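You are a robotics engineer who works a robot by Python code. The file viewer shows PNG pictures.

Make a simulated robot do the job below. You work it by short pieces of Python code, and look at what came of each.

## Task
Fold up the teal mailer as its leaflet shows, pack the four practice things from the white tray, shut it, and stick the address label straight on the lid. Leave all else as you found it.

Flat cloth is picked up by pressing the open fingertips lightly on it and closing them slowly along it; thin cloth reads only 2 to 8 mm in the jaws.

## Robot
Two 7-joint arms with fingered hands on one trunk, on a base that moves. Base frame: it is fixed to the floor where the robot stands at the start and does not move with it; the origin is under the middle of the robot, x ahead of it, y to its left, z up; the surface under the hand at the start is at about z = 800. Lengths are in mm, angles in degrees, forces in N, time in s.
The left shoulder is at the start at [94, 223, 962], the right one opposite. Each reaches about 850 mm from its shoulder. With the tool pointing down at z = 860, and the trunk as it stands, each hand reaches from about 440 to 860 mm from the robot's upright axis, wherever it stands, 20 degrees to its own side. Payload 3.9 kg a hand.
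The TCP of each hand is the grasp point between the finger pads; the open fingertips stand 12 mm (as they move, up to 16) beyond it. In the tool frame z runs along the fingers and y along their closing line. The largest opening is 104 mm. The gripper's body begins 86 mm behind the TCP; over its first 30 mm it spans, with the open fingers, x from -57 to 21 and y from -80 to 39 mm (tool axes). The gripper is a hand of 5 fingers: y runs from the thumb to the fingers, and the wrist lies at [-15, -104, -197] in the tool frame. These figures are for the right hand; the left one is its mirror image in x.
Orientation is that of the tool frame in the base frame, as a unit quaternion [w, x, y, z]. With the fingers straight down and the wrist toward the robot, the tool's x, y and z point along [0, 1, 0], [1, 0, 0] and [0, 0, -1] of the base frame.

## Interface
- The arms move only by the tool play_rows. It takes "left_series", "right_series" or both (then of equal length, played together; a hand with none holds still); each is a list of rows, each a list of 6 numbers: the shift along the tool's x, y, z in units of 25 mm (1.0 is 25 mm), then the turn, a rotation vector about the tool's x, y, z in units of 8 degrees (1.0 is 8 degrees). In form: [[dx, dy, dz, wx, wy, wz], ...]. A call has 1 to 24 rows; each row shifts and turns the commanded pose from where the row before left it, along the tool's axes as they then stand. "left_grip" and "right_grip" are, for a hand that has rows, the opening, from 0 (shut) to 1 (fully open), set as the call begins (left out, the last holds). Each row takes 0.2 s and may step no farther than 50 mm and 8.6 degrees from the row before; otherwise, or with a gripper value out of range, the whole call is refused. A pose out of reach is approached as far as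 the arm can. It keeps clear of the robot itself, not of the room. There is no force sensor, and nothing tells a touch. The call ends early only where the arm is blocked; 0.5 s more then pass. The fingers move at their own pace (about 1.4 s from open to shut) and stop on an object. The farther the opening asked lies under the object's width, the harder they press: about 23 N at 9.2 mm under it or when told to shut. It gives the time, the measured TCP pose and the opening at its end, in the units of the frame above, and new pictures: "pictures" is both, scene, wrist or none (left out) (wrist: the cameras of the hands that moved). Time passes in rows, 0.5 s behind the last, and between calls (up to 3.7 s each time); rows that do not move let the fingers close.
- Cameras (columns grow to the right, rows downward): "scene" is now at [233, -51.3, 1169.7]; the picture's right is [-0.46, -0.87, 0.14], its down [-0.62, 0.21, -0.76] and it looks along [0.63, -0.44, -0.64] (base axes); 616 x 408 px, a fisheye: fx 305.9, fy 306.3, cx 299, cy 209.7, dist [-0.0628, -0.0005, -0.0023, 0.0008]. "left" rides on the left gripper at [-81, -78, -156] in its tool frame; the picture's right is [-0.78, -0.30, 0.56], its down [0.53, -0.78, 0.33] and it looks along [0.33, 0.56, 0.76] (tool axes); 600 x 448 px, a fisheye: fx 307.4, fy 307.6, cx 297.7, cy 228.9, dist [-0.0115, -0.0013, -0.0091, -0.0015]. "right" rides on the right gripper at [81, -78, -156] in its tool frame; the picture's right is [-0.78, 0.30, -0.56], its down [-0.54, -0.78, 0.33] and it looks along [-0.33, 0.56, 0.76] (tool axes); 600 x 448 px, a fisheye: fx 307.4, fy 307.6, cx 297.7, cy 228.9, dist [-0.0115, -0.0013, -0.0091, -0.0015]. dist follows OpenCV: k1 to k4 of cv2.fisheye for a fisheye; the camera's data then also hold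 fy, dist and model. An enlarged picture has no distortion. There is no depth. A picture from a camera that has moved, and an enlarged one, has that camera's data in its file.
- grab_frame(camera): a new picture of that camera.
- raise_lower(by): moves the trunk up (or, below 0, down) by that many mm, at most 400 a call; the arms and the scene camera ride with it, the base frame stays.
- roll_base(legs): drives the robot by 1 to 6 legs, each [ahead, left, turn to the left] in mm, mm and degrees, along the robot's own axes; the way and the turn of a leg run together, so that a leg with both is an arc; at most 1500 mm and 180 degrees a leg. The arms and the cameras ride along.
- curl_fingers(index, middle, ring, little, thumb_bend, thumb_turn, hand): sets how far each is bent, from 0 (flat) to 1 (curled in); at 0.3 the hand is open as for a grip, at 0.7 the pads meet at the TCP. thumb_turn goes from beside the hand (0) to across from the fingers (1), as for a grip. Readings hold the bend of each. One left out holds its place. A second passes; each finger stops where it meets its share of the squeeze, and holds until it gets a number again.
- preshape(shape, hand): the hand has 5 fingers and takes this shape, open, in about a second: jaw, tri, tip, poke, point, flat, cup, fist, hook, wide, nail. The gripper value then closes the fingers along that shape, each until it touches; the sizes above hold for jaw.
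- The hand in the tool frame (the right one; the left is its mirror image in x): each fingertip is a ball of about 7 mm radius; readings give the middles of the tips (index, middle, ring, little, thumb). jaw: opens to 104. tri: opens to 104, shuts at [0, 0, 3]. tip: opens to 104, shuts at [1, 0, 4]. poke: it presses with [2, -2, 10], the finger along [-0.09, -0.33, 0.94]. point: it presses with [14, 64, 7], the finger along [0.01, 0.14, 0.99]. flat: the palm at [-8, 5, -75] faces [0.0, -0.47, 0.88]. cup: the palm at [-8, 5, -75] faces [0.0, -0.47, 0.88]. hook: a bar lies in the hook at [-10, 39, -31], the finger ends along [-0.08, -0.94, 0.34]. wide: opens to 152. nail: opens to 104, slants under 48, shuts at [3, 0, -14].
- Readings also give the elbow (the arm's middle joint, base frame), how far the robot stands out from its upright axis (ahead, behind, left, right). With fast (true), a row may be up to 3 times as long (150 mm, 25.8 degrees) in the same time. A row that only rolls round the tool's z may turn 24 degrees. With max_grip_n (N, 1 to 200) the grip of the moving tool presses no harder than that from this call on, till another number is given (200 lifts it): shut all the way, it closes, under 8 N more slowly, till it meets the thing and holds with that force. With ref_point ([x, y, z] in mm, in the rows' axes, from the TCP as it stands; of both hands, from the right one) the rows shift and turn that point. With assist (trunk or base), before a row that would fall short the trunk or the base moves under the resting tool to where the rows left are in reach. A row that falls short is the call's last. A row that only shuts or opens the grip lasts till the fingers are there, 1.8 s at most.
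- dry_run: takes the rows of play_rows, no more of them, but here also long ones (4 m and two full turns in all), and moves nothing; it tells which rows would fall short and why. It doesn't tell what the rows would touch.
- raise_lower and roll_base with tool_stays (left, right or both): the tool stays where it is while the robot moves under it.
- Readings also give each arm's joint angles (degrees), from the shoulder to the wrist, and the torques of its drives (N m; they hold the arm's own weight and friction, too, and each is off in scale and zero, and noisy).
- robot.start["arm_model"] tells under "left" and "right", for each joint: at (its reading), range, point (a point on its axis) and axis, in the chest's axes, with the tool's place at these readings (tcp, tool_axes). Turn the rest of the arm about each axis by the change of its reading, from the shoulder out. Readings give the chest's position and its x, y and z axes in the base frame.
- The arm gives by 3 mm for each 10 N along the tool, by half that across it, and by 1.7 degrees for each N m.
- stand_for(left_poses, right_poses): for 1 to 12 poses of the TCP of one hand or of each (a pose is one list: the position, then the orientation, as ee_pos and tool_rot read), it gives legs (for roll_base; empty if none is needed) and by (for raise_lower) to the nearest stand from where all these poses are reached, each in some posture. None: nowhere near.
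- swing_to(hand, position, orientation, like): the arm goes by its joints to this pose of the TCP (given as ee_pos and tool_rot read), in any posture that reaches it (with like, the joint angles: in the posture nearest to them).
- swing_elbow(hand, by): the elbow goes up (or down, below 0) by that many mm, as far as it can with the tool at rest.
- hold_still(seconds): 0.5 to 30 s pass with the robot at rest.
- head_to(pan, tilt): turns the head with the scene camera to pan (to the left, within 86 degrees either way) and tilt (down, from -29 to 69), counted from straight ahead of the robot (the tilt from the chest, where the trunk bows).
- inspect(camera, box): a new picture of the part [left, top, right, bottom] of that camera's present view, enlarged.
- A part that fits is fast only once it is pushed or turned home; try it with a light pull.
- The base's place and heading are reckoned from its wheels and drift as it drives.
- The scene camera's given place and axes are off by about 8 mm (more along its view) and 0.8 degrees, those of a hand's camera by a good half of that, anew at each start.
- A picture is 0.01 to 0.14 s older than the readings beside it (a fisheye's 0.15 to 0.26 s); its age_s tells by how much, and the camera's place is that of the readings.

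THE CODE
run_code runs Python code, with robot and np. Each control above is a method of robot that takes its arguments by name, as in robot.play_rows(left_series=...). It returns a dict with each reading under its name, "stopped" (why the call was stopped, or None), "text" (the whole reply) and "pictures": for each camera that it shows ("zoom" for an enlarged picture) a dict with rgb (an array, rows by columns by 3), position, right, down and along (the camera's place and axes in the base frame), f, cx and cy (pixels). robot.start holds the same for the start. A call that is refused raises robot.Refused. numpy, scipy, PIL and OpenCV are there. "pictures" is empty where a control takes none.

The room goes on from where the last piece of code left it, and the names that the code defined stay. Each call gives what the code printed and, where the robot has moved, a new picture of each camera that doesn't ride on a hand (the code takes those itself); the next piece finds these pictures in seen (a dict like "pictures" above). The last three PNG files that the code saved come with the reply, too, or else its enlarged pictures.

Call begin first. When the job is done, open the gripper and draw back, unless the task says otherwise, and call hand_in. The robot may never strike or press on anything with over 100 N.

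Request:
begin()

```text
The code runs in /workdir/runs/start0.
time: 0.0
left_ee_pos: [505.3, 26.6, 1075.2]
left_tool_rot: [-0.001, 0.708, 0.707, 0.0]
left_finger_gap: 103.7
left_shape: jaw
left_bend: [0.3, 0.3, 0.3, 0.3, 0.3, 0.97]
left_fingertips: [[-6.0, 57.9, 3.2], [11.1, 58.7, 3.5], [28.7, 60.0, 0.3], [43.4, 56.8, -19.0], [0.4, -59.0, 1.9]]
left_joint angles: [131.8, 15.4, -60.9, 90.6, 77.0, -115.3, 69.2]
left_joint torques: [15.39, 1.02, 5.94, -1.72, -0.6, 0.37, 0.11]
left_elbow: [380.7, 292.4, 1105.3]
right_ee_pos: [422.6, -432.1, 1017.7]
right_tool_rot: [-0.002, 0.707, 0.707, 0.0]
right_finger_gap: 103.8
right_shape: jaw
right_bend: [0.3, 0.3, 0.3, 0.3, 0.3, 0.97]
right_fingertips: [[6.7, 57.2, 3.5], [-10.9, 59.2, 4.2], [-28.2, 59.2, 0.3], [-42.9, 58.0, -18.7], [-0.4, -59.8, 2.4]]
right_joint angles: [43.3, 111.7, 7.2, 107.5, 109.3, -79.7, 19.2]
right_joint torques: [5.73, 14.03, 3.91, -2.95, -0.17, 0.84, 0.12]
right_elbow: [58.6, -523.5, 1082.5]
trunk travel left (down, up): [-100.0, 291.0]
robot x, y, heading: [0.6, -1.2, 0.1]
stands out: [581.0, 446.0, 365.0, 602.0]
chest position: [56.9, -1.7, 972.0]
chest axes: [[0.9548, 0.0005, -0.2972], [0.0, 1.0, 0.0018], [0.2972, -0.0017, 0.9548]]
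head pan, tilt: [-29.0, 24.9]
at 0 s; pictures: scene
```

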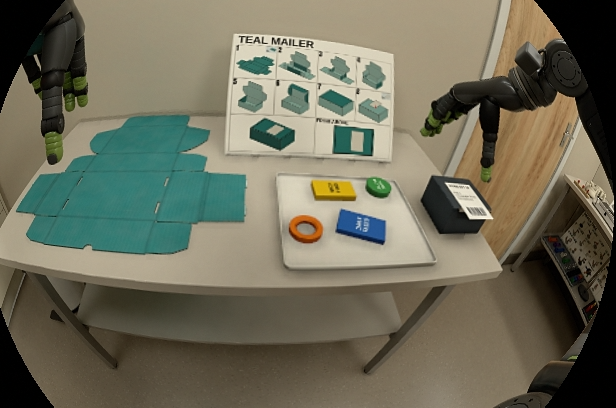

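```python
from PIL import Image
import json
print(robot.start.keys())
print(robot.start['arm_model'])
r=robot.inspect(camera='scene', box=[220,25,400,165])
print(r['text'])
Image.fromarray(r['pictures']['zoom']['rgb']).save('leaflet.png')
print({k:v for k,v in r['pictures']['zoom'].items() if k!='rgb'}, r['pictures']['zoom']['rgb'].shape)
r=robot.inspect(camera='scene', box=[5,100,265,270])
Image.fromarray(r['pictures']['zoom']['rgb']).save('blank.png')
r=robot.inspect(camera='scene', box=[270,150,510,290])
Image.fromarray(r['pictures']['zoom']['rgb']).save('tray.png')
```

```text
dict_keys(['stopped', 'text', 'time', 'left_ee_pos', 'left_tool_rot', 'left_finger_gap', 'left_shape', 'left_bend', 'left_fingertips', 'left_joint angles', 'left_joint torques', 'left_elbow', 'right_ee_pos', 'right_tool_rot', 'right_finger_gap', 'right_shape', 'right_bend', 'right_fingertips', 'right_joint angles', 'right_joint torques', 'right_elbow', 'trunk travel left (down, up)', 'robot x, y, heading', 'stands out', 'chest position', 'chest axes', 'head pan, tilt', 'pictures', 'arm_model'])
{'left': {'at': [131.78, 15.41, -60.9, 90.61, 77.03, -115.25, 69.23], 'range': [[-66.0, 170.0], [-23.0, 147.0], [-147.0, 147.0], [2.0, 144.0], [-164.0, 164.0], [-115.0, 115.0], [-172.0, 172.0]], 'point': [[38.1, 155.3, 0.0], [38.1, 224.8, -0.2], [108.7, 251.0, 63.0], [270.3, 295.2, 220.9], [269.1, 218.7, 283.4], [236.2, 45.1, 388.6], [280.9, 45.0, 356.5]], 'axis': [[-0.0005, -1.0, 0.0017], [-0.6677, 0.0016, 0.7444], [-0.7178, -0.2664, -0.6432], [0.6794, -0.4701, -0.5634], [0.1599, 0.8442, -0.5116], [-0.5455, -0.3564, -0.7586], [-0.8123, 0.002, 0.5832]], 'slides': [False, False, False, False, False, False, False], 'tcp': [394.7, 29.6, 231.5], 'tool_axes': [[0.0005, 1.0, -0.0027], [0.9546, 0.0003, 0.2978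], [0.2978, -0.0027, -0.9546]]}, 'right': {'at': [43.34, 111.74, 7.24, 107.52, 109.28, -79.72, 19.18], 'range': [[-66.0, 170.0], [-23.0, 147.0], [-147.0, 147.0], [2.0, 144.0], [-164.0, 164.0], [-115.0, 115.0], [-172.0, 172.0]], 'point': [[37.9, -151.8, 0.5], [37.9, -221.3, 0.6], [12.8, -312.5, 27.2], [-32.9, -524.5, 104.6], [32.5, -510.4, 177.2], [173.8, -443.7, 310.9], [218.5, -443.7, 278.9]], 'axis': [[-0.0005, -1.0, 0.0017], [-0.726, -0.0008, -0.6877], [-0.2552, -0.9283, 0.2705], [-0.7249, 0.3689, 0.5817], [0.6869, 0.3248, 0.6501], [0.1914, -0.9438, 0.2694], [0.8124, -0.0017, -0.5831]], 'slides': [False, False, False, False, False, False, False], 'tcp': [332.3, -429.1, 153.7], 'tool_axes': [[0.0002, 1.0, -0.0027], [0.9546, 0.0006, 0.2979], [0.2979, -0.0026, -0.9546]]}}
2.76 times; it has an f, cx and cy of its own
{'position': array([ 233. ,  -51.3, 1169.7]), 'right': array([-0.4628, -0.8749,  0.1425]), 'down': array([-0.6212,  0.2054, -0.7562]), 'along': array([ 0.6324, -0.4385, -0.6386]), 'f': 845.1, 'cx': 266.6, 'cy': 688.8, 'age_s': 0.191} (616, 616, 3)
at 0 s; pictures: leaflet.png, blank.png, tray.png
```

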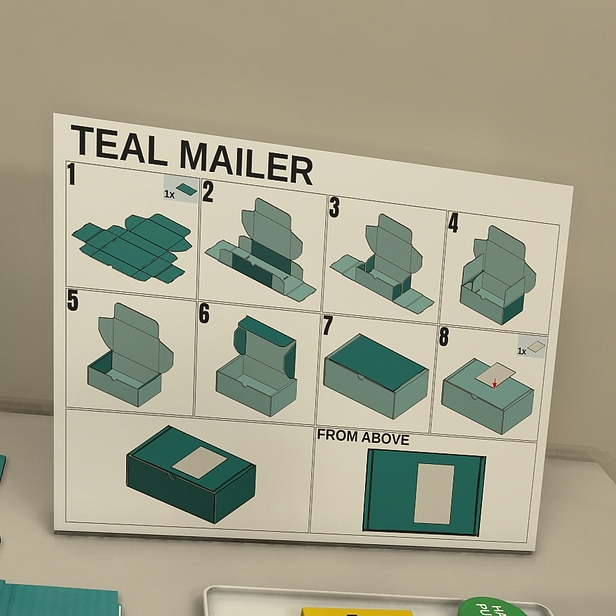

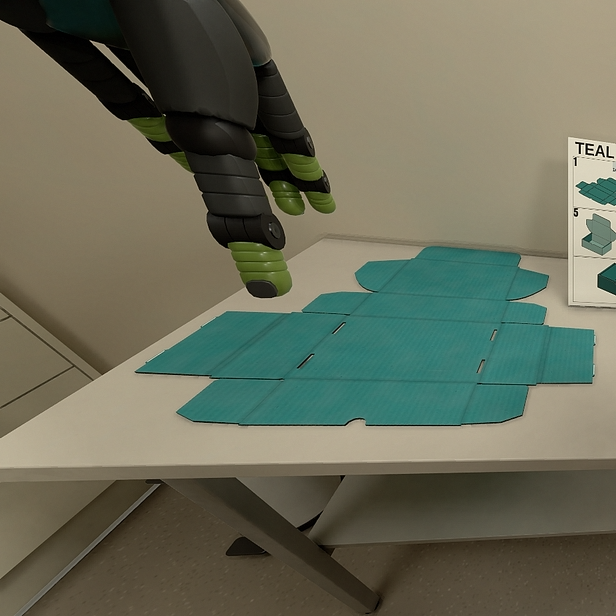

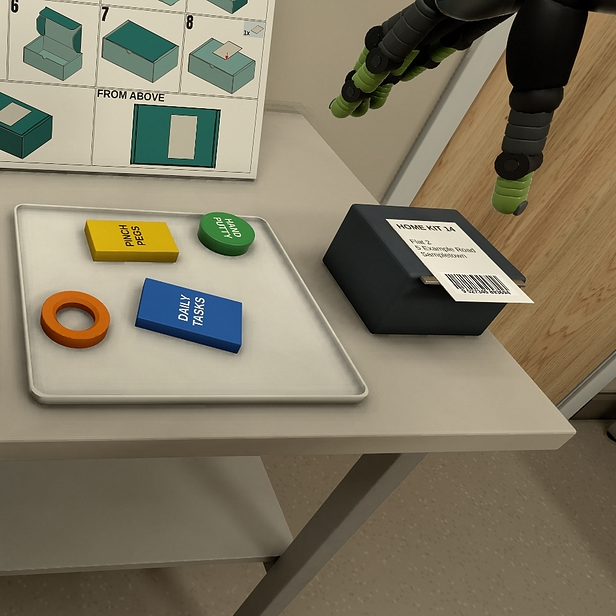

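```python
def z(cam,box,name,scale=None):
    r=robot.inspect(camera=cam, box=box)
    p=r['pictures']['zoom']
    im=Image.fromarray(p['rgb'])
    if scale: im=im.resize((int(im.width*scale),int(im.height*scale)),Image.LANCZOS)
    im.save(name)
    return p
z('scene',[230,40,320,120],'a.png',1.6)
z('scene',[310,45,400,125],'b.png',1.6)
z('scene',[235,100,395,165],'c.png',1.6)
```

```text
at 0 s; pictures: a.png, b.png, c.png
```

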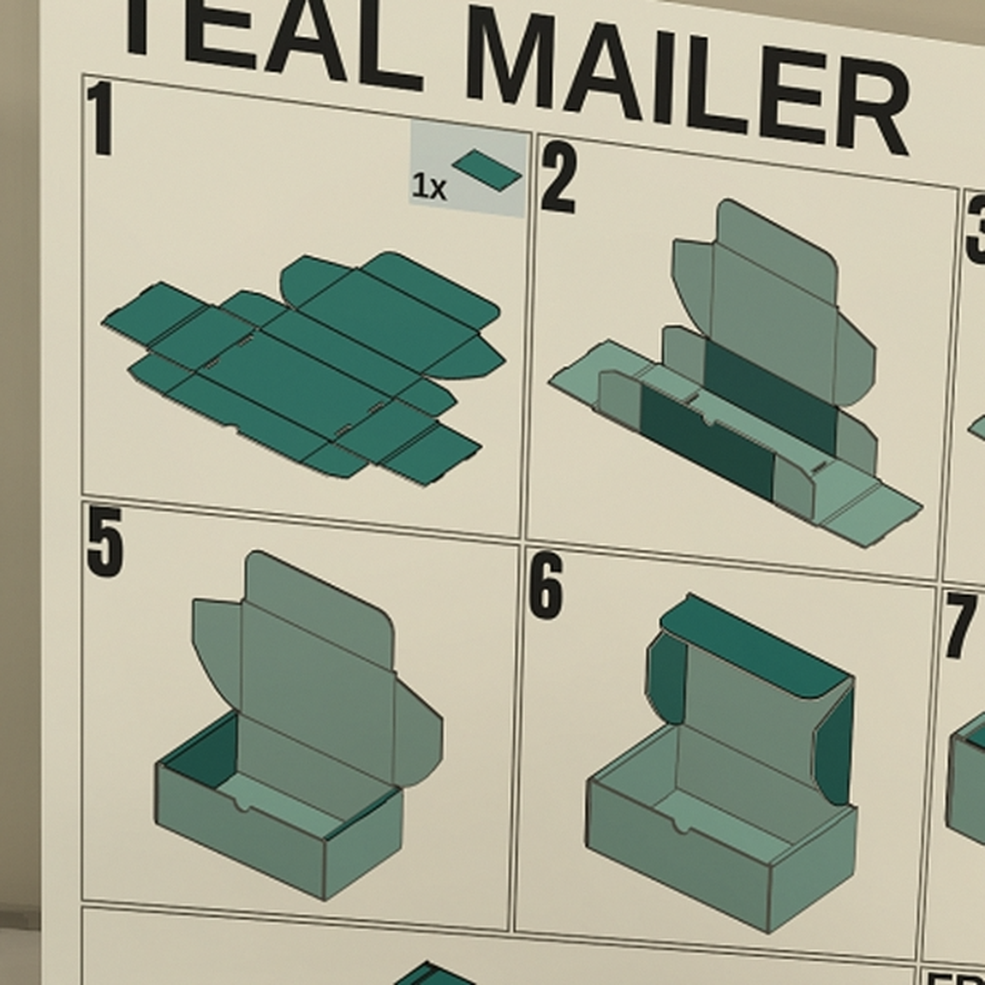

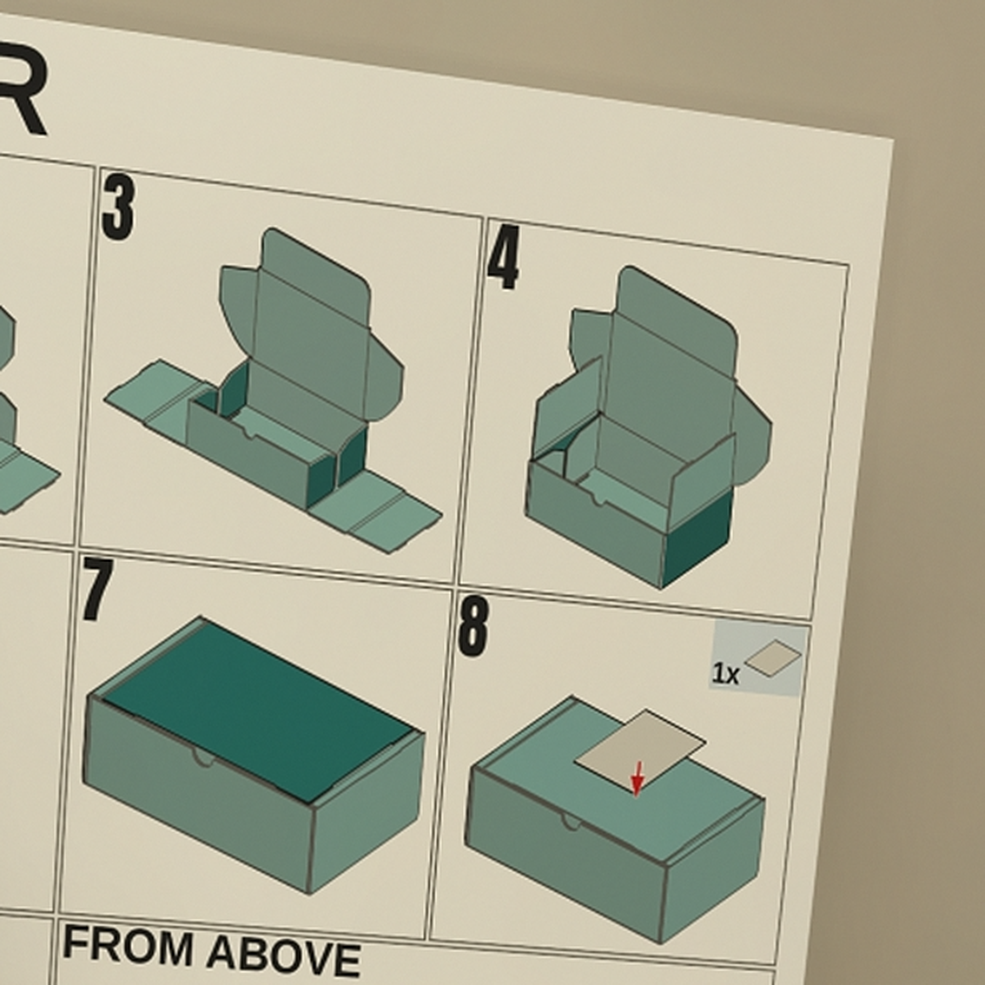

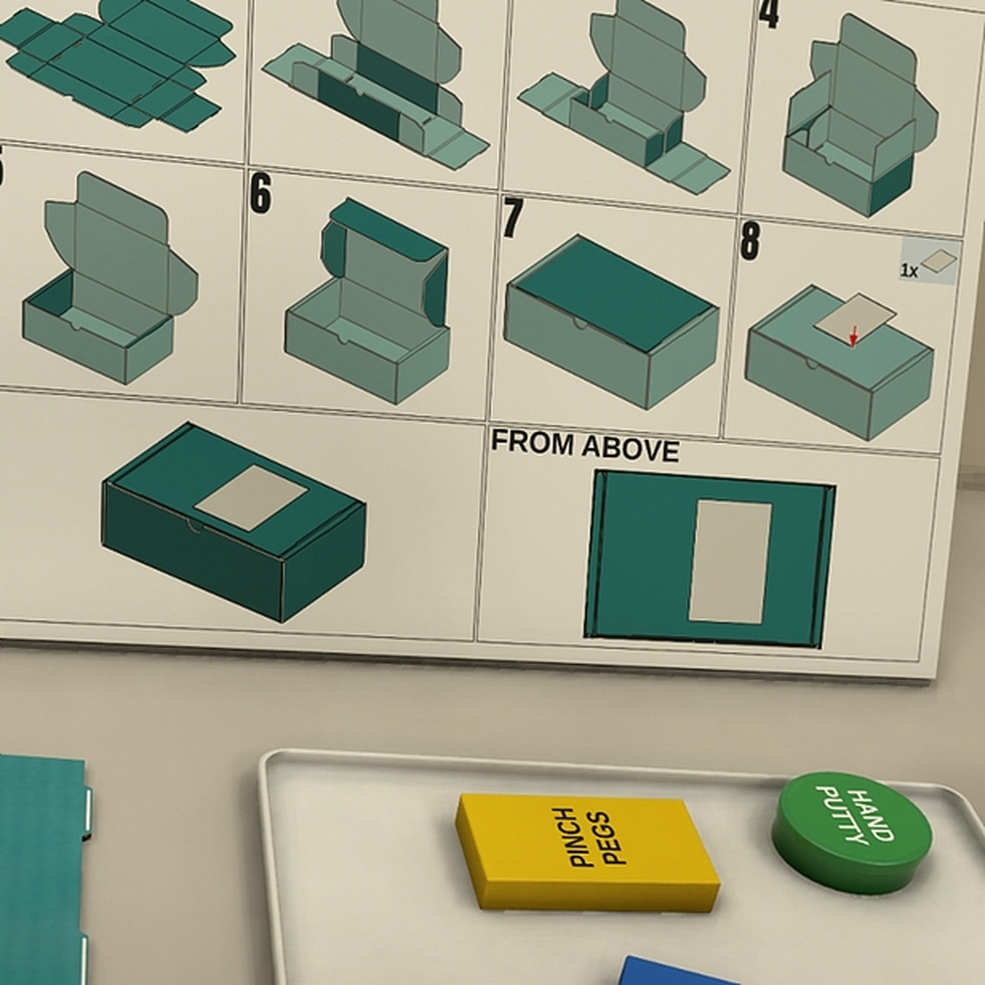

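```python
import cv2
from scipy.spatial.transform import Rotation as Rot
np.set_printoptions(precision=1, suppress=True, linewidth=150)
def proj(p,P):
    P=np.asarray(P,float); d=P-np.asarray(p['position'])
    x=d@np.asarray(p['right']); y=d@np.asarray(p['down']); zz=d@np.asarray(p['along'])
    f=p['f']; fy=p.get('fy',f)
    if 'dist' in p and p['dist'] is not None:
        r=np.hypot(x,y); th=np.arctan2(r,zz); k=p['dist']
        td=th*(1+k[0]*th**2+k[1]*th**4+k[2]*th**6+k[3]*th**8)
        s=td/np.maximum(r,1e-9)
        return np.stack([p['cx']+f*x*s,p['cy']+fy*y*s],-1)
    zz=np.maximum(zz,1e-6)
    return np.stack([p['cx']+f*x/zz,p['cy']+fy*y/zz],-1)
def ray(p,uv):
    f=p['f']; fy=p.get('fy',f)
    a=(uv[0]-p['cx'])/f; b=(uv[1]-p['cy'])/fy
    if 'dist' in p and p['dist'] is not None:
        td=np.hypot(a,b); th=td; k=p['dist']
        for i in range(20):
            th=td/(1+k[0]*th**2+k[1]*th**4+k[2]*th**6+k[3]*th**8)
        s=np.sin(th)/max(td,1e-9); v=np.array([a*s,b*s,np.cos(th)])
    else: v=np.array([a,b,1.]); v/=np.linalg.norm(v)
    return v[0]*np.asarray(p['right'])+v[1]*np.asarray(p['down'])+v[2]*np.asarray(p['along'])
def hit(p,uv,z0):
    d=ray(p,uv); o=np.asarray(p['position']); return o+d*(z0-o[2])/d[2]
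def tri(obs):
    A=np.zeros((3,3)); b=np.zeros(3)
    for p,uv in obs:
        d=ray(p,uv); o=np.asarray(p['position']); M=np.eye(3)-np.outer(d,d); A+=M; b+=M@o
    X=np.linalg.solve(A,b)
    res=[np.linalg.norm(np.cross(X-np.asarray(p['position']),ray(p,uv))) for p,uv in obs]
    return X,np.array(res)
def ortho(p,x0,x1,y0,y1,z0,s=2,name=None,grid=50):
    # picture: up = +x, left = +y
    xs=np.arange(x1,x0,-1/s); ys=np.arange(y1,y0,-1/s)
    X,Y=np.meshgrid(xs,ys,indexing='ij')
    uv=proj(p,np.stack([X,Y,np.full_like(X,z0)],-1)).astype(np.float32)
    im=cv2.remap(p['rgb'],uv[...,0],uv[...,1],cv2.INTER_CUBIC)
    im=np.ascontiguousarray(im)
    if grid:
        ov=im.copy()
        for x in np.arange(np.ceil(x0/grid)*grid,x1,grid):
            r=int(round((x1-x)*s)); cv2.line(ov,(0,r),(im.shape[1],r),(255,0,0),1)
            cv2.putText(im,str(int(x)),(2,r-2),0,0.45,(255,0,0),1)
        for y in np.arange(np.ceil(y0/grid)*grid,y1,grid):
            c=int(round((y1-y)*s)); cv2.line(ov,(c,0),(c,im.shape[0]),(255,0,0),1)
            cv2.putText(im,str(int(y)),(c+2,12),0,0.45,(255,0,0),1)
        im=cv2.addWeighted(im,0.75,ov,0.25,0)
    if name: Image.fromarray(im).save(name)
    return im
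p0=robot.start['pictures']['scene']
print({k:v for k,v in p0.items() if k!='rgb'})
ortho(p0,250,1000,-750,450,800,1,'top.png')
pl=robot.grab_frame(camera='left')['pictures']['left']; pr=robot.grab_frame(camera='right')['pictures']['right']
Image.fromarray(pl['rgb']).save('l.png');Image.fromarray(pr['rgb']).save('r.png')
```

```text
{'position': array([ 233. ,  -51.3, 1169.7]), 'right': array([-0.5, -0.9,  0.1]), 'down': array([-0.6,  0.2, -0.8]), 'along': array([ 0.6, -0.4, -0.6]), 'f': 305.9, 'cx': 299.0, 'cy': 209.7, 'fy': 306.3, 'dist': array([-0.1, -0. , -0. ,  0. ]), 'model': 'fisheye', 'age_s': 0.191}
at 0 s; pictures: top.png, l.png, r.png
```

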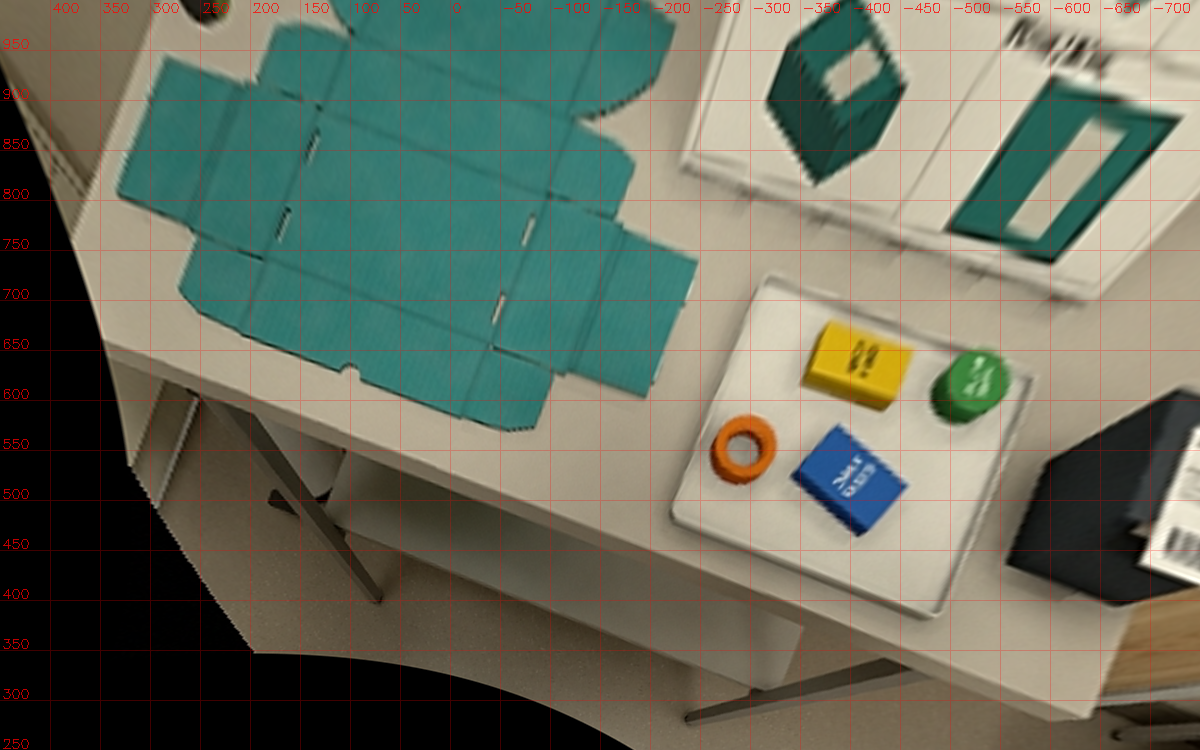

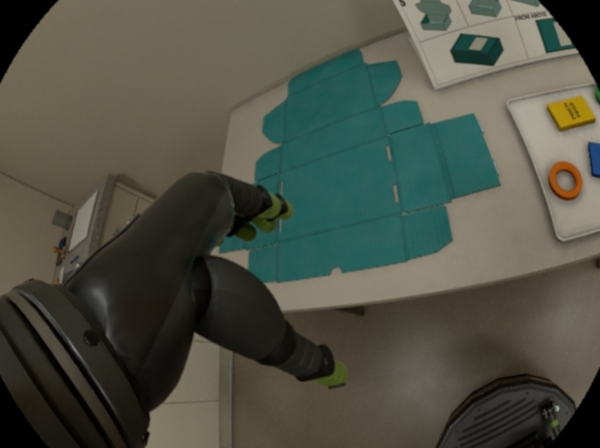

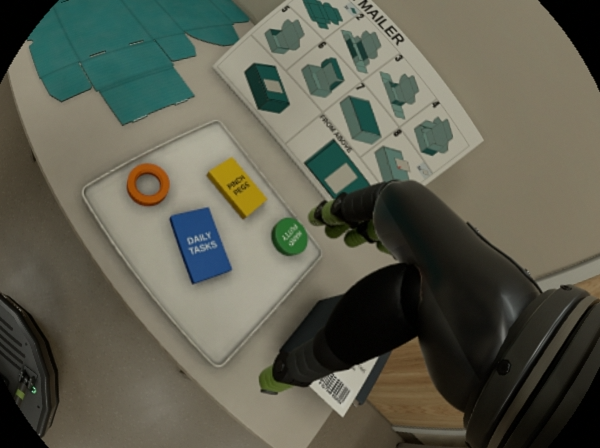

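```python
np.set_printoptions(precision=3, suppress=True, linewidth=150)
ims=[ortho(p,500,1300,-400,400,800,0.8) for p in (p0,pl,pr)]
Image.fromarray(np.hstack(ims)).save('top3.png')
z('left',[220,30,520,300],'lz.png',1.6)
```

```text
at 0 s; pictures: top3.png, lz.png
```

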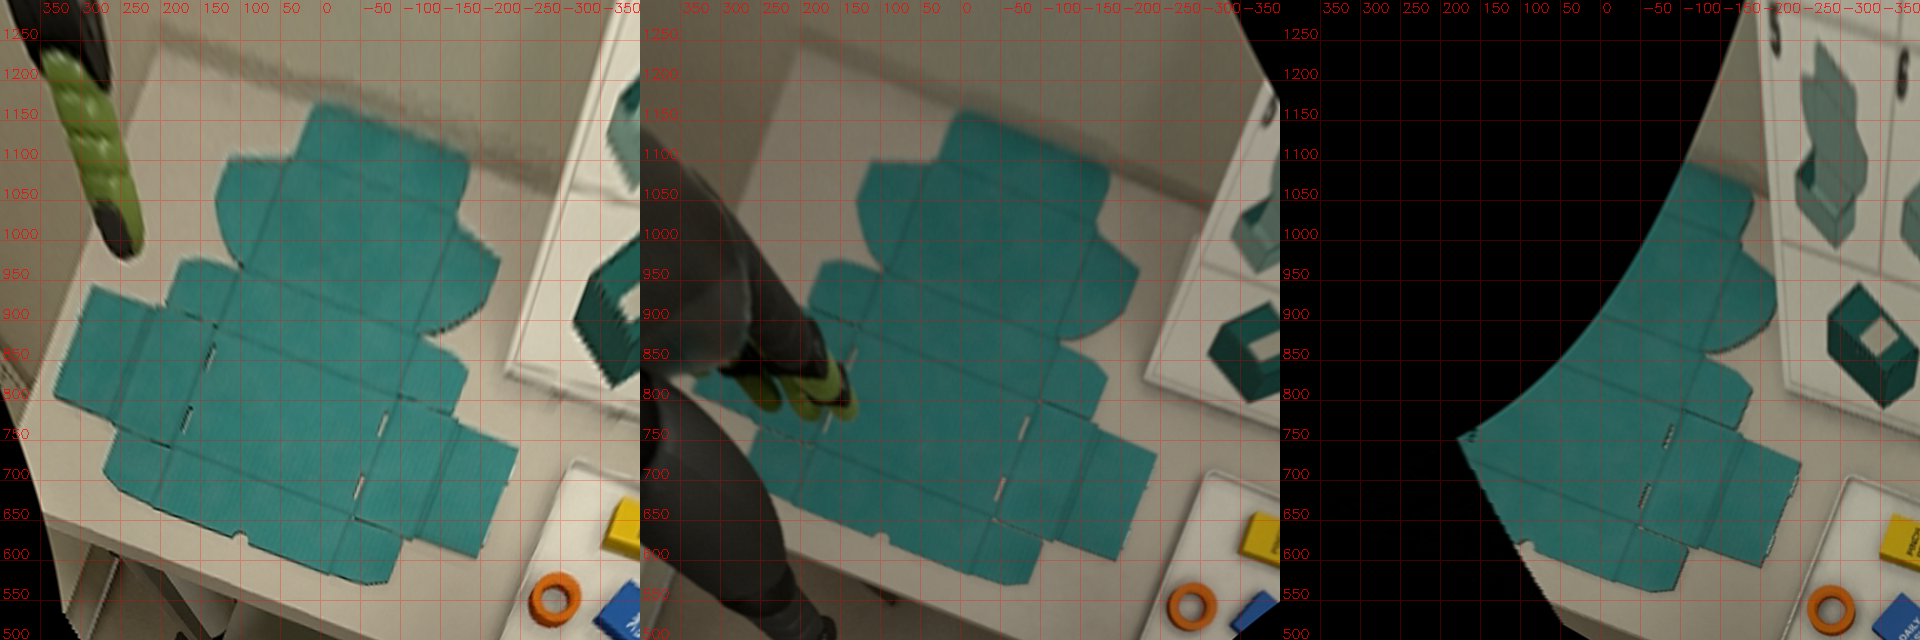

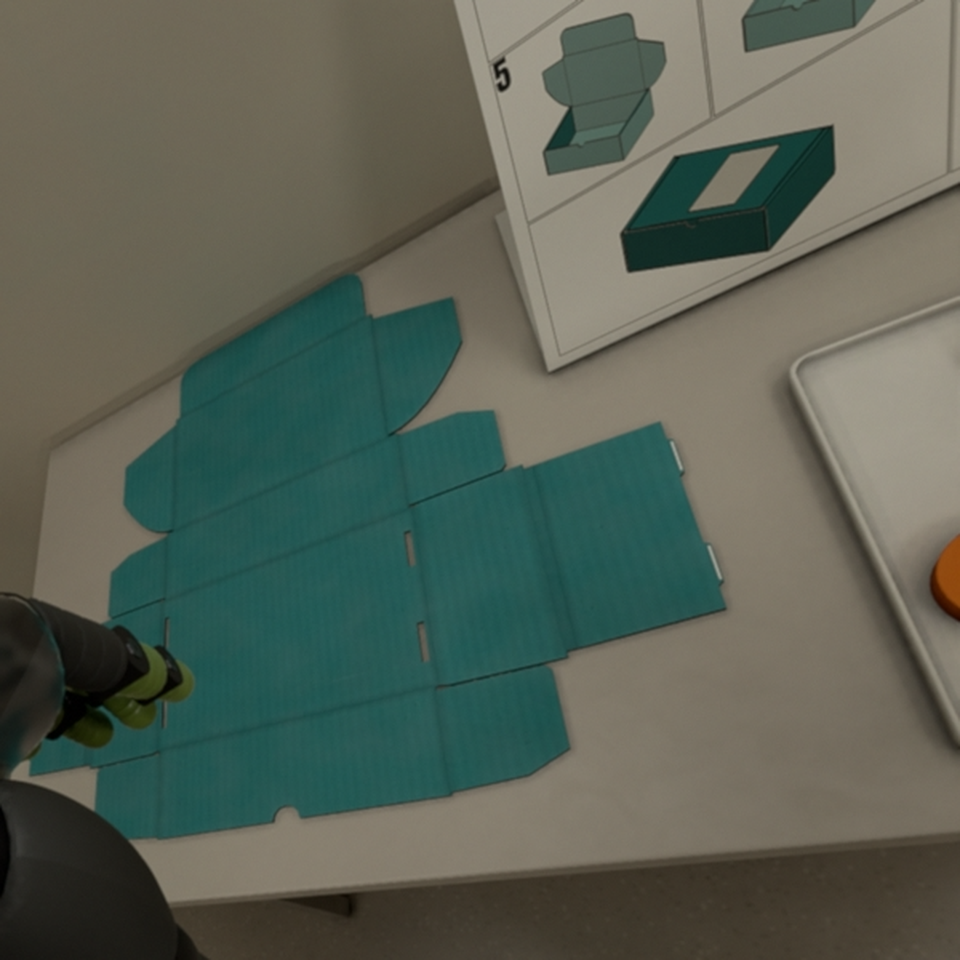

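```python
r=robot.head_to(pan=0,tilt=69); a=r['pictures']['scene']; Image.fromarray(a['rgb']).save('a.png'); print({k:v for k,v in a.items() if k!='rgb'})
r=robot.head_to(pan=60,tilt=45); b=r['pictures']['scene']; Image.fromarray(b['rgb']).save('b.png')
r=robot.head_to(pan=0,tilt=25); print(r['text'])
```

```text
{'position': array([ 185.8,   -2. , 1116.5]), 'right': array([-0.001, -1.   , -0.002]), 'down': array([-0.998,  0.001, -0.069]), 'along': array([ 0.069,  0.002, -0.998]), 'f': 305.9, 'cx': 299.0, 'cy': 209.7, 'fy': 306.3, 'dist': array([-0.063, -0.001, -0.002,  0.001]), 'model': 'fisheye', 'age_s': 0.167}
time: 4.9
left_ee_pos: [505.4, 26.8, 1075.1]
left_tool_rot: [-0.001, 0.708, 0.707, 0.0]
left_finger_gap: 103.7
left_shape: jaw
left_bend: [0.3, 0.3, 0.3, 0.3, 0.3, 0.97]
left_fingertips: [[-6.0, 57.9, 3.2], [11.1, 58.7, 3.5], [28.7, 60.0, 0.3], [43.4, 56.8, -19.0], [0.4, -59.0, 1.9]]
left_joint angles: [131.8, 15.4, -60.9, 90.5, 77.0, -115.3, 69.2]
left_joint torques: [15.4, 1.15, 5.72, -1.7, -0.58, 0.36, 0.12]
left_elbow: [380.7, 292.4, 1105.3]
right_ee_pos: [422.4, -431.8, 1018.0]
right_tool_rot: [-0.002, 0.707, 0.707, 0.0]
right_finger_gap: 103.8
right_shape: jaw
right_bend: [0.3, 0.3, 0.3, 0.3, 0.3, 0.97]
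right_fingertips: [[6.7, 57.2, 3.5], [-10.9, 59.2, 4.2], [-28.2, 59.2, 0.3], [-42.9, 58.0, -18.7], [-0.4, -59.8, 2.4]]
right_joint angles: [43.3, 111.8, 7.3, 107.5, 109.4, -79.8, 19.2]
right_joint torques: [5.35, 14.3, 3.74, -2.95, -0.21, 0.84, 0.13]
right_elbow: [57.9, -525.4, 1083.1]
trunk travel left (down, up): [-100.0, 291.0]
robot x, y, heading: [0.6, -1.2, 0.1]
stands out: [581.0, 446.0, 365.0, 602.0]
chest position: [56.9, -1.6, 972.0]
chest axes: [[0.9548, 0.0005, -0.2972], [0.0, 1.0, 0.0018], [0.2972, -0.0017, 0.9548]]
head pan, tilt: [0.1, 25.0]
at 5 s; pictures: scene, a.png, b.png
```

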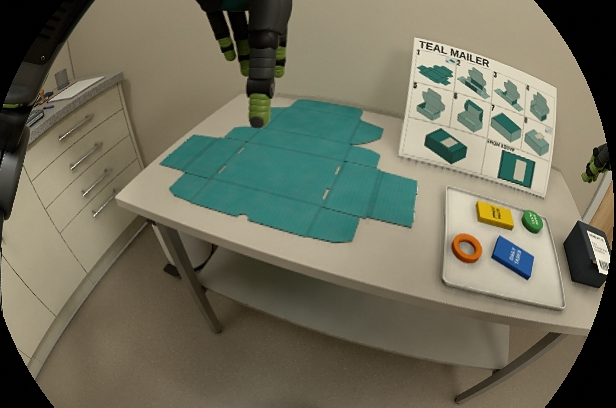

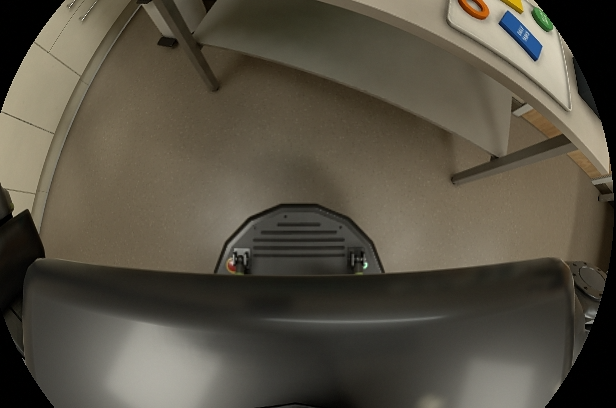

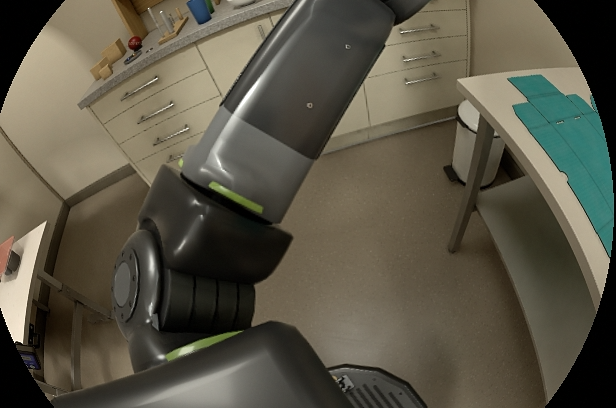

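```python
print(hit(a,(105,65),0),hit(a,(42,220),0),hit(a,(217,90),0),hit(a,(455,182),0),hit(a,(295,204),250),hit(a,(215,272),250))
S=r
AM=robot.start['arm_model']
def q2R(q): return Rot.from_quat([q[1],q[2],q[3],q[0]]).as_matrix()
def R2q(R):
    q=Rot.from_matrix(R).as_quat(); return [float(q[3]),float(q[0]),float(q[1]),float(q[2])]
def rv(ax,deg):
    ax=np.asarray(ax,float); return Rot.from_rotvec(ax/np.linalg.norm(ax)*np.radians(deg)).as_matrix()
def _rod(a,t):
    K=np.array([[0,-a[2],a[1]],[a[2],0,-a[0]],[-a[1],a[0],0]]); return np.eye(3)+np.sin(t)*K+(1-np.cos(t))*K@K
_M={h:dict(at=np.array(AM[h]['at']),pt=np.array(AM[h]['point']),ax=np.array([np.array(x)/np.linalg.norm(x) for x in AM[h]['axis']]),rg=np.array(AM[h]['range']),tcp=np.array(AM[h]['tcp']),R=np.array(AM[h]['tool_axes']).T) for h in('left','right')}
def fk(h,q,st=None,full=False):
    st=st or S; m=_M[h]
    R=np.array(st['chest axes']).T.copy(); t=np.array(st['chest position'],float)
    pts=[];axs=[]
    for i in range(7):
        pts.append(R@m['pt'][i]+t); axs.append(R@m['ax'][i])
        Ri=_rod(m['ax'][i],np.radians(q[i]-m['at'][i]))
        t=t+R@(m['pt'][i]-Ri@m['pt'][i]); R=R@Ri
    p=R@m['tcp']+t; Rt=R@m['R']
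    if full: return p,Rt,np.array(pts),np.array(axs)
    return p,Rt
for h in('left','right'):
    p,R,pts,axs=fk(h,S[h+'_joint angles'],full=True); print(p,S[h+'_ee_pos']); print(R); print(pts); print((pts-p)@R, axs@R)
p1=r['pictures']['scene']
pz=z('scene',[150,80,430,260],'z.png')
ortho(pz,550,1200,-300,380,802,1.6,'top.png')
```

```text
[1028.169 1022.34     0.   ] [ 209.646 1365.445    0.   ] [761.568 340.056   0.   ] [ 377.752 -645.858    0.   ] [262.315  10.668 250.   ] [ 63.064 246.135 250.   ]
[ 502.874   28.106 1076.048] [505.4, 26.8, 1075.1]
[[-0.002  1.     0.   ]
 [ 1.     0.002 -0.001]
 [-0.001  0.    -1.   ]]
[[  93.278  153.719  960.956]
 [  93.218  223.219  960.89 ]
 [ 179.401  249.331 1000.331]
 [ 380.595  293.304 1103.219]
 [ 398.154  216.77  1163.168]
 [ 398.287   43.068 1273.227]
 [ 431.408   43.104 1229.279]]
[[ 126.502 -409.366  114.898]
 [ 196.002 -409.294  114.907]
 [ 221.915 -323.058   75.466]
 [ 265.414 -121.767  -27.412]
 [ 188.797 -104.341  -87.293]
 [  15.005 -104.512 -197.206]
 [  15.012  -71.402 -153.253]] [[-1.    -0.002  0.001]
 [ 0.    -0.416 -0.909]
 [-0.263 -0.877  0.402]
 [-0.469  0.48   0.741]
 [ 0.845  0.001  0.534]
 [-0.355 -0.747  0.563]
 [ 0.    -0.602 -0.799]]
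[ 419.455 -430.501 1019.421] [422.4, -431.8, 1018.0]
[[-0.001  1.    -0.001]
 [ 1.     0.001 -0.   ]
 [-0.    -0.001 -1.   ]]
[[  93.236 -153.382  960.94 ]
 [  93.265 -222.882  960.911]
 [  77.186 -314.102  993.701]
 [  56.507 -526.157 1081.033]
 [ 140.513 -512.133 1130.961]
 [ 315.153 -445.577 1216.751]
 [ 348.252 -445.472 1172.86 ]]
[[ 277.308 -326.025   58.725]
 [ 207.807 -326.03    58.764]
 [ 116.591 -342.184   26.   ]
 [ -95.467 -363.046  -61.284]
 [ -81.496 -279.077 -111.286]
 [ -15.048 -104.479 -197.237]
 [ -14.955  -71.343 -153.375]] [[-1.    -0.     0.   ]
 [ 0.001 -0.897  0.441]
 [-0.928 -0.164 -0.333]
 [ 0.369 -0.52  -0.771]
 [ 0.324  0.849 -0.418]
 [-0.944  0.263 -0.198]
 [-0.     0.602  0.799]]
at 5 s; pictures: z.png, top.png
```

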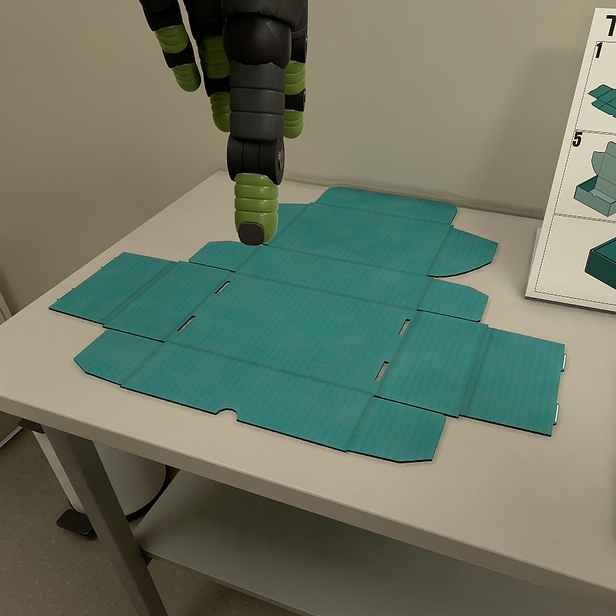

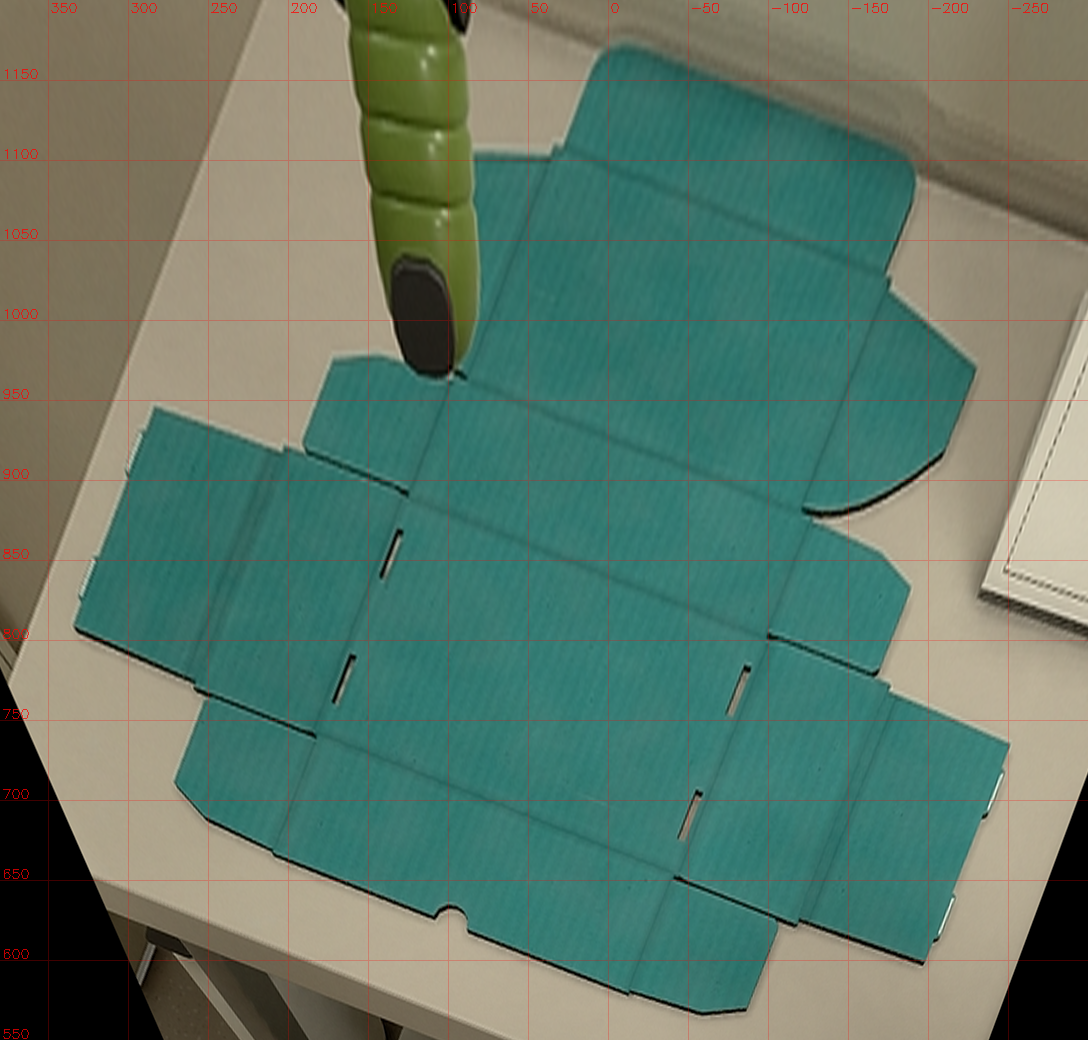

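```python
r=robot.roll_base(legs=[[0,0,-21.5],[94,320,0]])
print(r['text']); S=r
```

```text
time: 8.1
left_ee_pos: [686.7, 105.2, 1073.7]
left_tool_rot: [-0.001, 0.826, 0.564, -0.001]
left_finger_gap: 103.7
left_shape: jaw
left_bend: [0.3, 0.3, 0.3, 0.3, 0.3, 0.97]
left_fingertips: [[-6.0, 57.9, 3.2], [11.1, 58.7, 3.5], [28.7, 60.0, 0.3], [43.4, 56.8, -19.0], [0.4, -59.0, 1.9]]
left_joint angles: [131.9, 15.3, -60.9, 90.5, 77.1, -115.4, 69.3]
left_joint torques: [15.59, 0.37, 5.87, -1.48, -0.52, 0.39, 0.14]
left_elbow: [666.9, 394.9, 1101.7]
right_ee_pos: [443.8, -290.3, 1019.5]
right_tool_rot: [0.0, 0.826, 0.564, 0.0]
right_finger_gap: 103.8
right_shape: jaw
right_bend: [0.3, 0.3, 0.3, 0.3, 0.3, 0.97]
right_fingertips: [[6.7, 57.2, 3.5], [-10.9, 59.2, 4.2], [-28.2, 59.2, 0.3], [-42.9, 58.0, -18.7], [-0.4, -59.8, 2.4]]
right_joint angles: [43.6, 111.7, 7.1, 107.5, 109.3, -79.9, 19.1]
right_joint torques: [5.75, 14.43, 3.73, -2.85, -0.22, 0.72, 0.15]
right_elbow: [64.5, -247.3, 1082.0]
trunk travel left (down, up): [-100.0, 291.0]
robot x, y, heading: [204.3, 264.0, -21.3]
stands out: [582.0, 446.0, 368.0, 598.0]
chest position: [260.8, 243.0, 972.5]
chest axes: [[0.8885, -0.3489, -0.2982], [0.365, 0.931, -0.0018], [0.2783, -0.1072, 0.9545]]
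head pan, tilt: [0.1, 25.0]
at 8 s; pictures: scene
```

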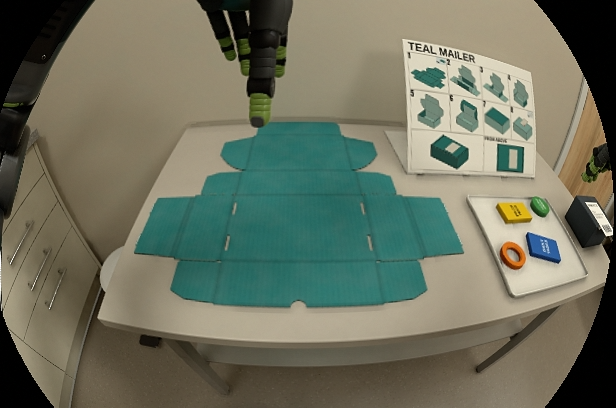

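```python
np.set_printoptions(precision=1, suppress=True, linewidth=170)
WO=np.array([771.7,40.6,800.]); WR=rv([0,0,1],-21.4)
def toW(p): return (np.asarray(p,float)-WO)@WR
def toB(p): return WR@np.asarray(p,float)+WO
def camW(p):
    q=dict(p); q['position']=toW(p['position'])
    for k in('right','down','along'): q[k]=np.asarray(p[k])@WR
    return q
def upd(r):
    global S
    if 'left_ee_pos' in r: S=r
    if r.get('stopped'): print('STOPPED:',r['stopped'])
    return r
HN={'L':'left','R':'right'}
def cur(h,st=None):
    st=st or S
    return toW(st[HN[h]+'_ee_pos']), WR.T@q2R(st[HN[h]+'_tool_rot'])
def tips(h,st=None):
    st=st or S
    p,R=cur(h,st); return np.array(st[HN[h]+'_fingertips'])@R.T+p
def grab(cam): return camW(robot.grab_frame(camera=cam)['pictures'][cam])
def zoom(cam,box,name=None,scale=None):
    p=camW(robot.inspect(camera=cam,box=[int(b) for b in box])['pictures']['zoom'])
    if name: save(p['rgb'],name,scale)
    return p
def save(rgb,name,scale=None):
    im=Image.fromarray(rgb)
    if scale: im=im.resize((int(im.width*scale),int(im.height*scale)),Image.LANCZOS)
    im.save(name)
def zoomat(cam,P,half,name=None,scale=None):
    c=grab(cam); u,v=proj(c,P); Hh,Ww=c['rgb'].shape[:2]
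    u=np.clip(u,half,Ww-half); v=np.clip(v,min(half,Hh/2),Hh-min(half,Hh/2))
    return zoom(cam,[u-half,max(0,v-half),u+half,min(Hh,v+half)],name,scale)
R0=np.array([[0,1,0],[1,0,0],[0,0,-1.]]).T
print(cur('L'),cur('R'))
for sh in ['poke','point','flat','nail','tip','tri','hook','fist','cup','wide','jaw']:
    r=upd(robot.preshape(shape=sh,hand='right'))
    print(sh,r['right_bend'],r['right_fingertips'],r['right_finger_gap'])
```

```text
(array([-102.7,   29.1,  273.7]), array([[-0.,  1., -0.],
       [ 1.,  0., -0.],
       [-0., -0., -1.]])) (array([-184.6, -427.7,  219.5]), array([[-0.,  1.,  0.],
       [ 1.,  0.,  0.],
       [ 0.,  0., -1.]]))
poke [0.67, 0.92, 0.92, 0.92, 1.0, 0.93] [[1.0, 5.3, 5.2], [-9.5, -4.2, -44.8], [-25.2, -6.9, -50.4], [-38.0, -8.8, -55.3], [12.4, 1.4, -37.6]] 0.0
point [0.26, 0.96, 0.96, 0.95, 1.0, 0.59] [[14.0, 65.4, -0.6], [-10.8, -8.2, -52.7], [-24.6, -10.1, -56.7], [-38.0, -10.9, -60.1], [19.3, 33.4, -27.9]] 0.0
flat [0.03, 0.06, 0.08, 0.17, 0.34, 0.15] [[11.8, 92.6, -21.1], [-11.1, 97.9, -12.0], [-33.0, 89.6, -15.1], [-54.8, 66.2, -27.2], [41.6, 55.9, -48.2]] 95.9
nail [0.3, 0.9, 0.93, 0.93, 0.32, 0.92] [[-0.7, 59.3, 2.4], [-8.8, -3.1, -42.1], [-25.0, -7.3, -50.9], [-37.1, -9.1, -57.5], [5.3, -54.5, 3.1]] 99.6
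tip [0.31, 0.93, 0.95, 0.96, 0.35, 0.97] [[-0.1, 58.5, 2.3], [-9.4, -3.8, -46.5], [-24.6, -6.8, -55.6], [-36.1, -9.0, -62.3], [-0.3, -59.8, 1.2]] 91.4
tri [0.31, 0.33, 0.95, 0.96, 0.35, 0.97] [[8.5, 58.7, 1.9], [-9.5, 55.3, 3.0], [-24.6, -6.8, -55.6], [-36.1, -9.0, -62.3], [-0.3, -59.8, 1.2]] 92.8
hook [0.59, 0.5, 0.53, 0.62, 0.75, 0.12] [[7.8, 32.8, -16.1], [-9.9, 39.1, -10.9], [-28.7, 35.9, -12.8], [-47.1, 25.2, -28.1], [50.3, 49.0, -41.4]] 40.2
fist [0.99, 0.96, 0.97, 0.96, 0.87, 0.66] [[6.5, -5.2, -56.4], [-10.3, -8.4, -52.2], [-25.0, -10.6, -57.5], [-37.2, -11.0, -61.3], [19.5, 20.6, -18.7]] 0.0
cup [0.01, 0.0, 0.04, 0.12, 0.78, 0.32] [[17.5, 94.5, -23.3], [-8.4, 106.7, -20.3], [-36.7, 92.9, -19.2], [-62.6, 66.1, -28.0], [54.6, 38.3, -34.1]] 44.2
wide [0.13, 0.15, 0.12, 0.0, 0.0, 0.85] [[5.1, 83.3, -15.3], [-11.4, 83.7, -12.3], [-28.2, 85.3, -17.7], [-49.3, 76.6, -38.0], [3.6, -79.6, -10.6]] 127.8
jaw [0.3, 0.28, 0.28, 0.29, 0.29, 0.97] [[6.0, 59.5, 2.7], [-10.9, 63.0, 2.5], [-26.2, 62.0, -0.3], [-43.7, 58.9, -20.7], [0.6, -61.4, 2.3]] 101.4
at 21 s; pictures: scene
```

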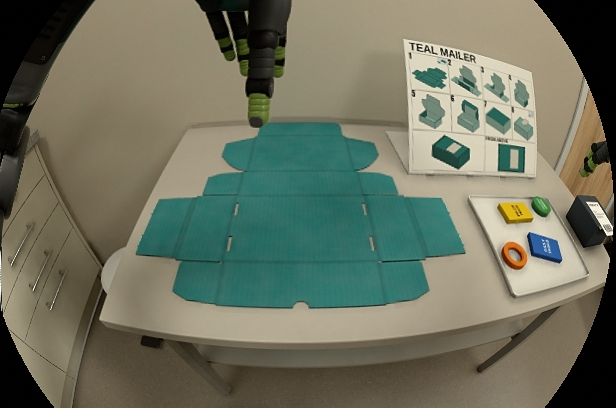

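```python
CMD={h:cur(h) for h in 'LR'}
def sync(h=None):
    for k in (h or 'LR'): CMD[k]=cur(k)
def rows_for(starts,paths,step=20,ang=6.5):
    # paths: dict hand -> list of (p,R); equal lengths
    n=max(len(v) for v in paths.values())
    rows={h:[] for h in paths}; prev=dict(starts)
    for i in range(n):
        k=1; tg={}
        for h,v in paths.items():
            p,R=v[min(i,len(v)-1)]; p=np.asarray(p,float)
            if R is None: R=prev[h][1]
            tg[h]=(p,R)
            d=np.linalg.norm(p-prev[h][0]); a=np.degrees(np.linalg.norm(Rot.from_matrix(prev[h][1].T@R).as_rotvec()))
            k=max(k,int(np.ceil(d/step-1e-6)),int(np.ceil(a/ang-1e-6)))
        for h in paths:
            p0_,R0_=prev[h]; p,R=tg[h]; w=Rot.from_matrix(R0_.T@R).as_rotvec()
            Rc=R0_
            for j in range(k):
                d=Rc.T@(p-p0_)/k
                rows[h].append([float(x) for x in np.r_[d/25,np.degrees(w)/k/8]])
                Rc=Rc@Rot.from_rotvec(w/k).as_matrix()
            prev[h]=(p,R)
    return rows,prev
def apply_rows(pose,rows):
    p,R=pose
    for r_ in rows:
        p=p+R@(np.array(r_[:3])*25); R=R@Rot.from_rotvec(np.radians(np.array(r_[3:])*8)).as_matrix()
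    return p,R
def perr(h):
    p,R=cur(h); return p-CMD[h][0], np.degrees(Rot.from_matrix(R@CMD[h][1].T).as_rotvec())
def go(L=None,R=None,step=20,ang=6.5,gl=None,gr=None,quiet=False,**kw):
    paths={}
    for h,v in(('L',L),('R',R)):
        if v is not None: paths[h]=[v] if isinstance(v,tuple) else list(v)
    rows,end=rows_for({h:CMD[h] for h in paths},paths,step,ang)
    n=len(next(iter(rows.values()))); ok=True
    for i in range(0,n,24):
        args={HN[h]+'_series':rows[h][i:i+24] for h in rows}
        if i==0:
            if gl is not None: args['left_grip']=float(gl)
            if gr is not None: args['right_grip']=float(gr)
        r=upd(robot.play_rows(**args,**kw))
        for h in rows: CMD[h]=apply_rows(CMD[h],rows[h][i:i+24])
        if r.get('stopped'):
            print(r['text'][:600]); ok=False
            sync(list(rows)); break
    if not quiet:
        for h in rows:
            e,a=perr(h); print(h,'at',cur(h)[0],'err',e,a,'q',np.array(S[HN[h]+'_joint angles']).round(0),'gap',S[HN[h]+'_finger_gap'])
    return ok
def dry(L=None,R=None):
    paths={}
    for h,v in(('L',L),('R',R)):
        if v is not None: paths[h]=[v] if isinstance(v,tuple) else list(v)
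    rows,end=rows_for({h:CMD[h] for h in paths},paths,2000,170)
    r=robot.dry_run(**{HN[h]+'_series':rows[h][:24] for h in rows}); return r['text']
def ori(yaw=0,pitch=0,roll=0):
    # yaw about world z; pitch>0 swings the finger direction (tool z) towards tool y (forward); roll about the forward axis, >0 swings tool z to the hand's left
    return rv([0,0,1],yaw)@rv([1,0,0],roll)@rv([0,1,0],-pitch)@R0
def ikstep(h,q,p,R,st=None,iters=40,qref=None):
    hn=HN[h]; q=np.array(q,float); rg=_M[hn]['rg']; pB=toB(p); RB=WR@R
    for it in range(iters):
        pc,Rc,pts,axs=fk(hn,q,st,True)
        e=np.r_[pB-pc,200*Rot.from_matrix(RB@Rc.T).as_rotvec()]
        J=np.vstack([np.cross(axs,pc-pts).T,200*axs.T])
        mid=rg.mean(1); half=(rg[:,1]-rg[:,0])/2; s=(q-mid)/half
        g=-(s**5)*0.15
        free=np.ones(7,bool)
        for k in range(3):
            Jf=J*free; Ji=Jf.T@np.linalg.inv(Jf@Jf.T+25*np.eye(6))
            dq=Ji@e+((np.eye(7)-Ji@Jf)@(g*free) if it<iters-6 else 0)
            m=np.abs(dq).max(); dq=np.degrees(dq*min(1,0.25/max(m,1e-9)))
            bad=((q+dq<rg[:,0])|(q+dq>rg[:,1]))&free
            if not bad.any(): break
            q[bad]=np.clip(q+dq,rg[:,0],rg[:,1])[bad]; free&=~bad
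        q=np.clip(q+dq*free,rg[:,0],rg[:,1])
    pc,Rc,pts,axs=fk(hn,q,st,True)
    return q,np.linalg.norm(pB-pc),np.degrees(np.linalg.norm(Rot.from_matrix(RB@Rc.T).as_rotvec())),toW(pts[3])
print(dry(L=([-100,60,250],ori(-70,0))))
print(ikstep('L',S['left_joint angles'],np.array([-100,60,250]),ori(-70,0)))
```

```text
every row is in reach
left fingertips at the last pose, as now bent (base frame): [[693.0, 76.0, 1047.0], [710.0, 75.0, 1046.0], [727.0, 73.0, 1051.0], [742.0, 76.0, 1070.0], [702.0, 193.0, 1048.0]]
(array([124.6,  29.6, -60.9,  85.7, 108.4, -90.7,  -3.6]), np.float64(5.684341886080802e-14), np.float64(2.4264941381394595e-14), array([-237.1,  370.2,  258.3]))
at 21 s; pictures: scene
```

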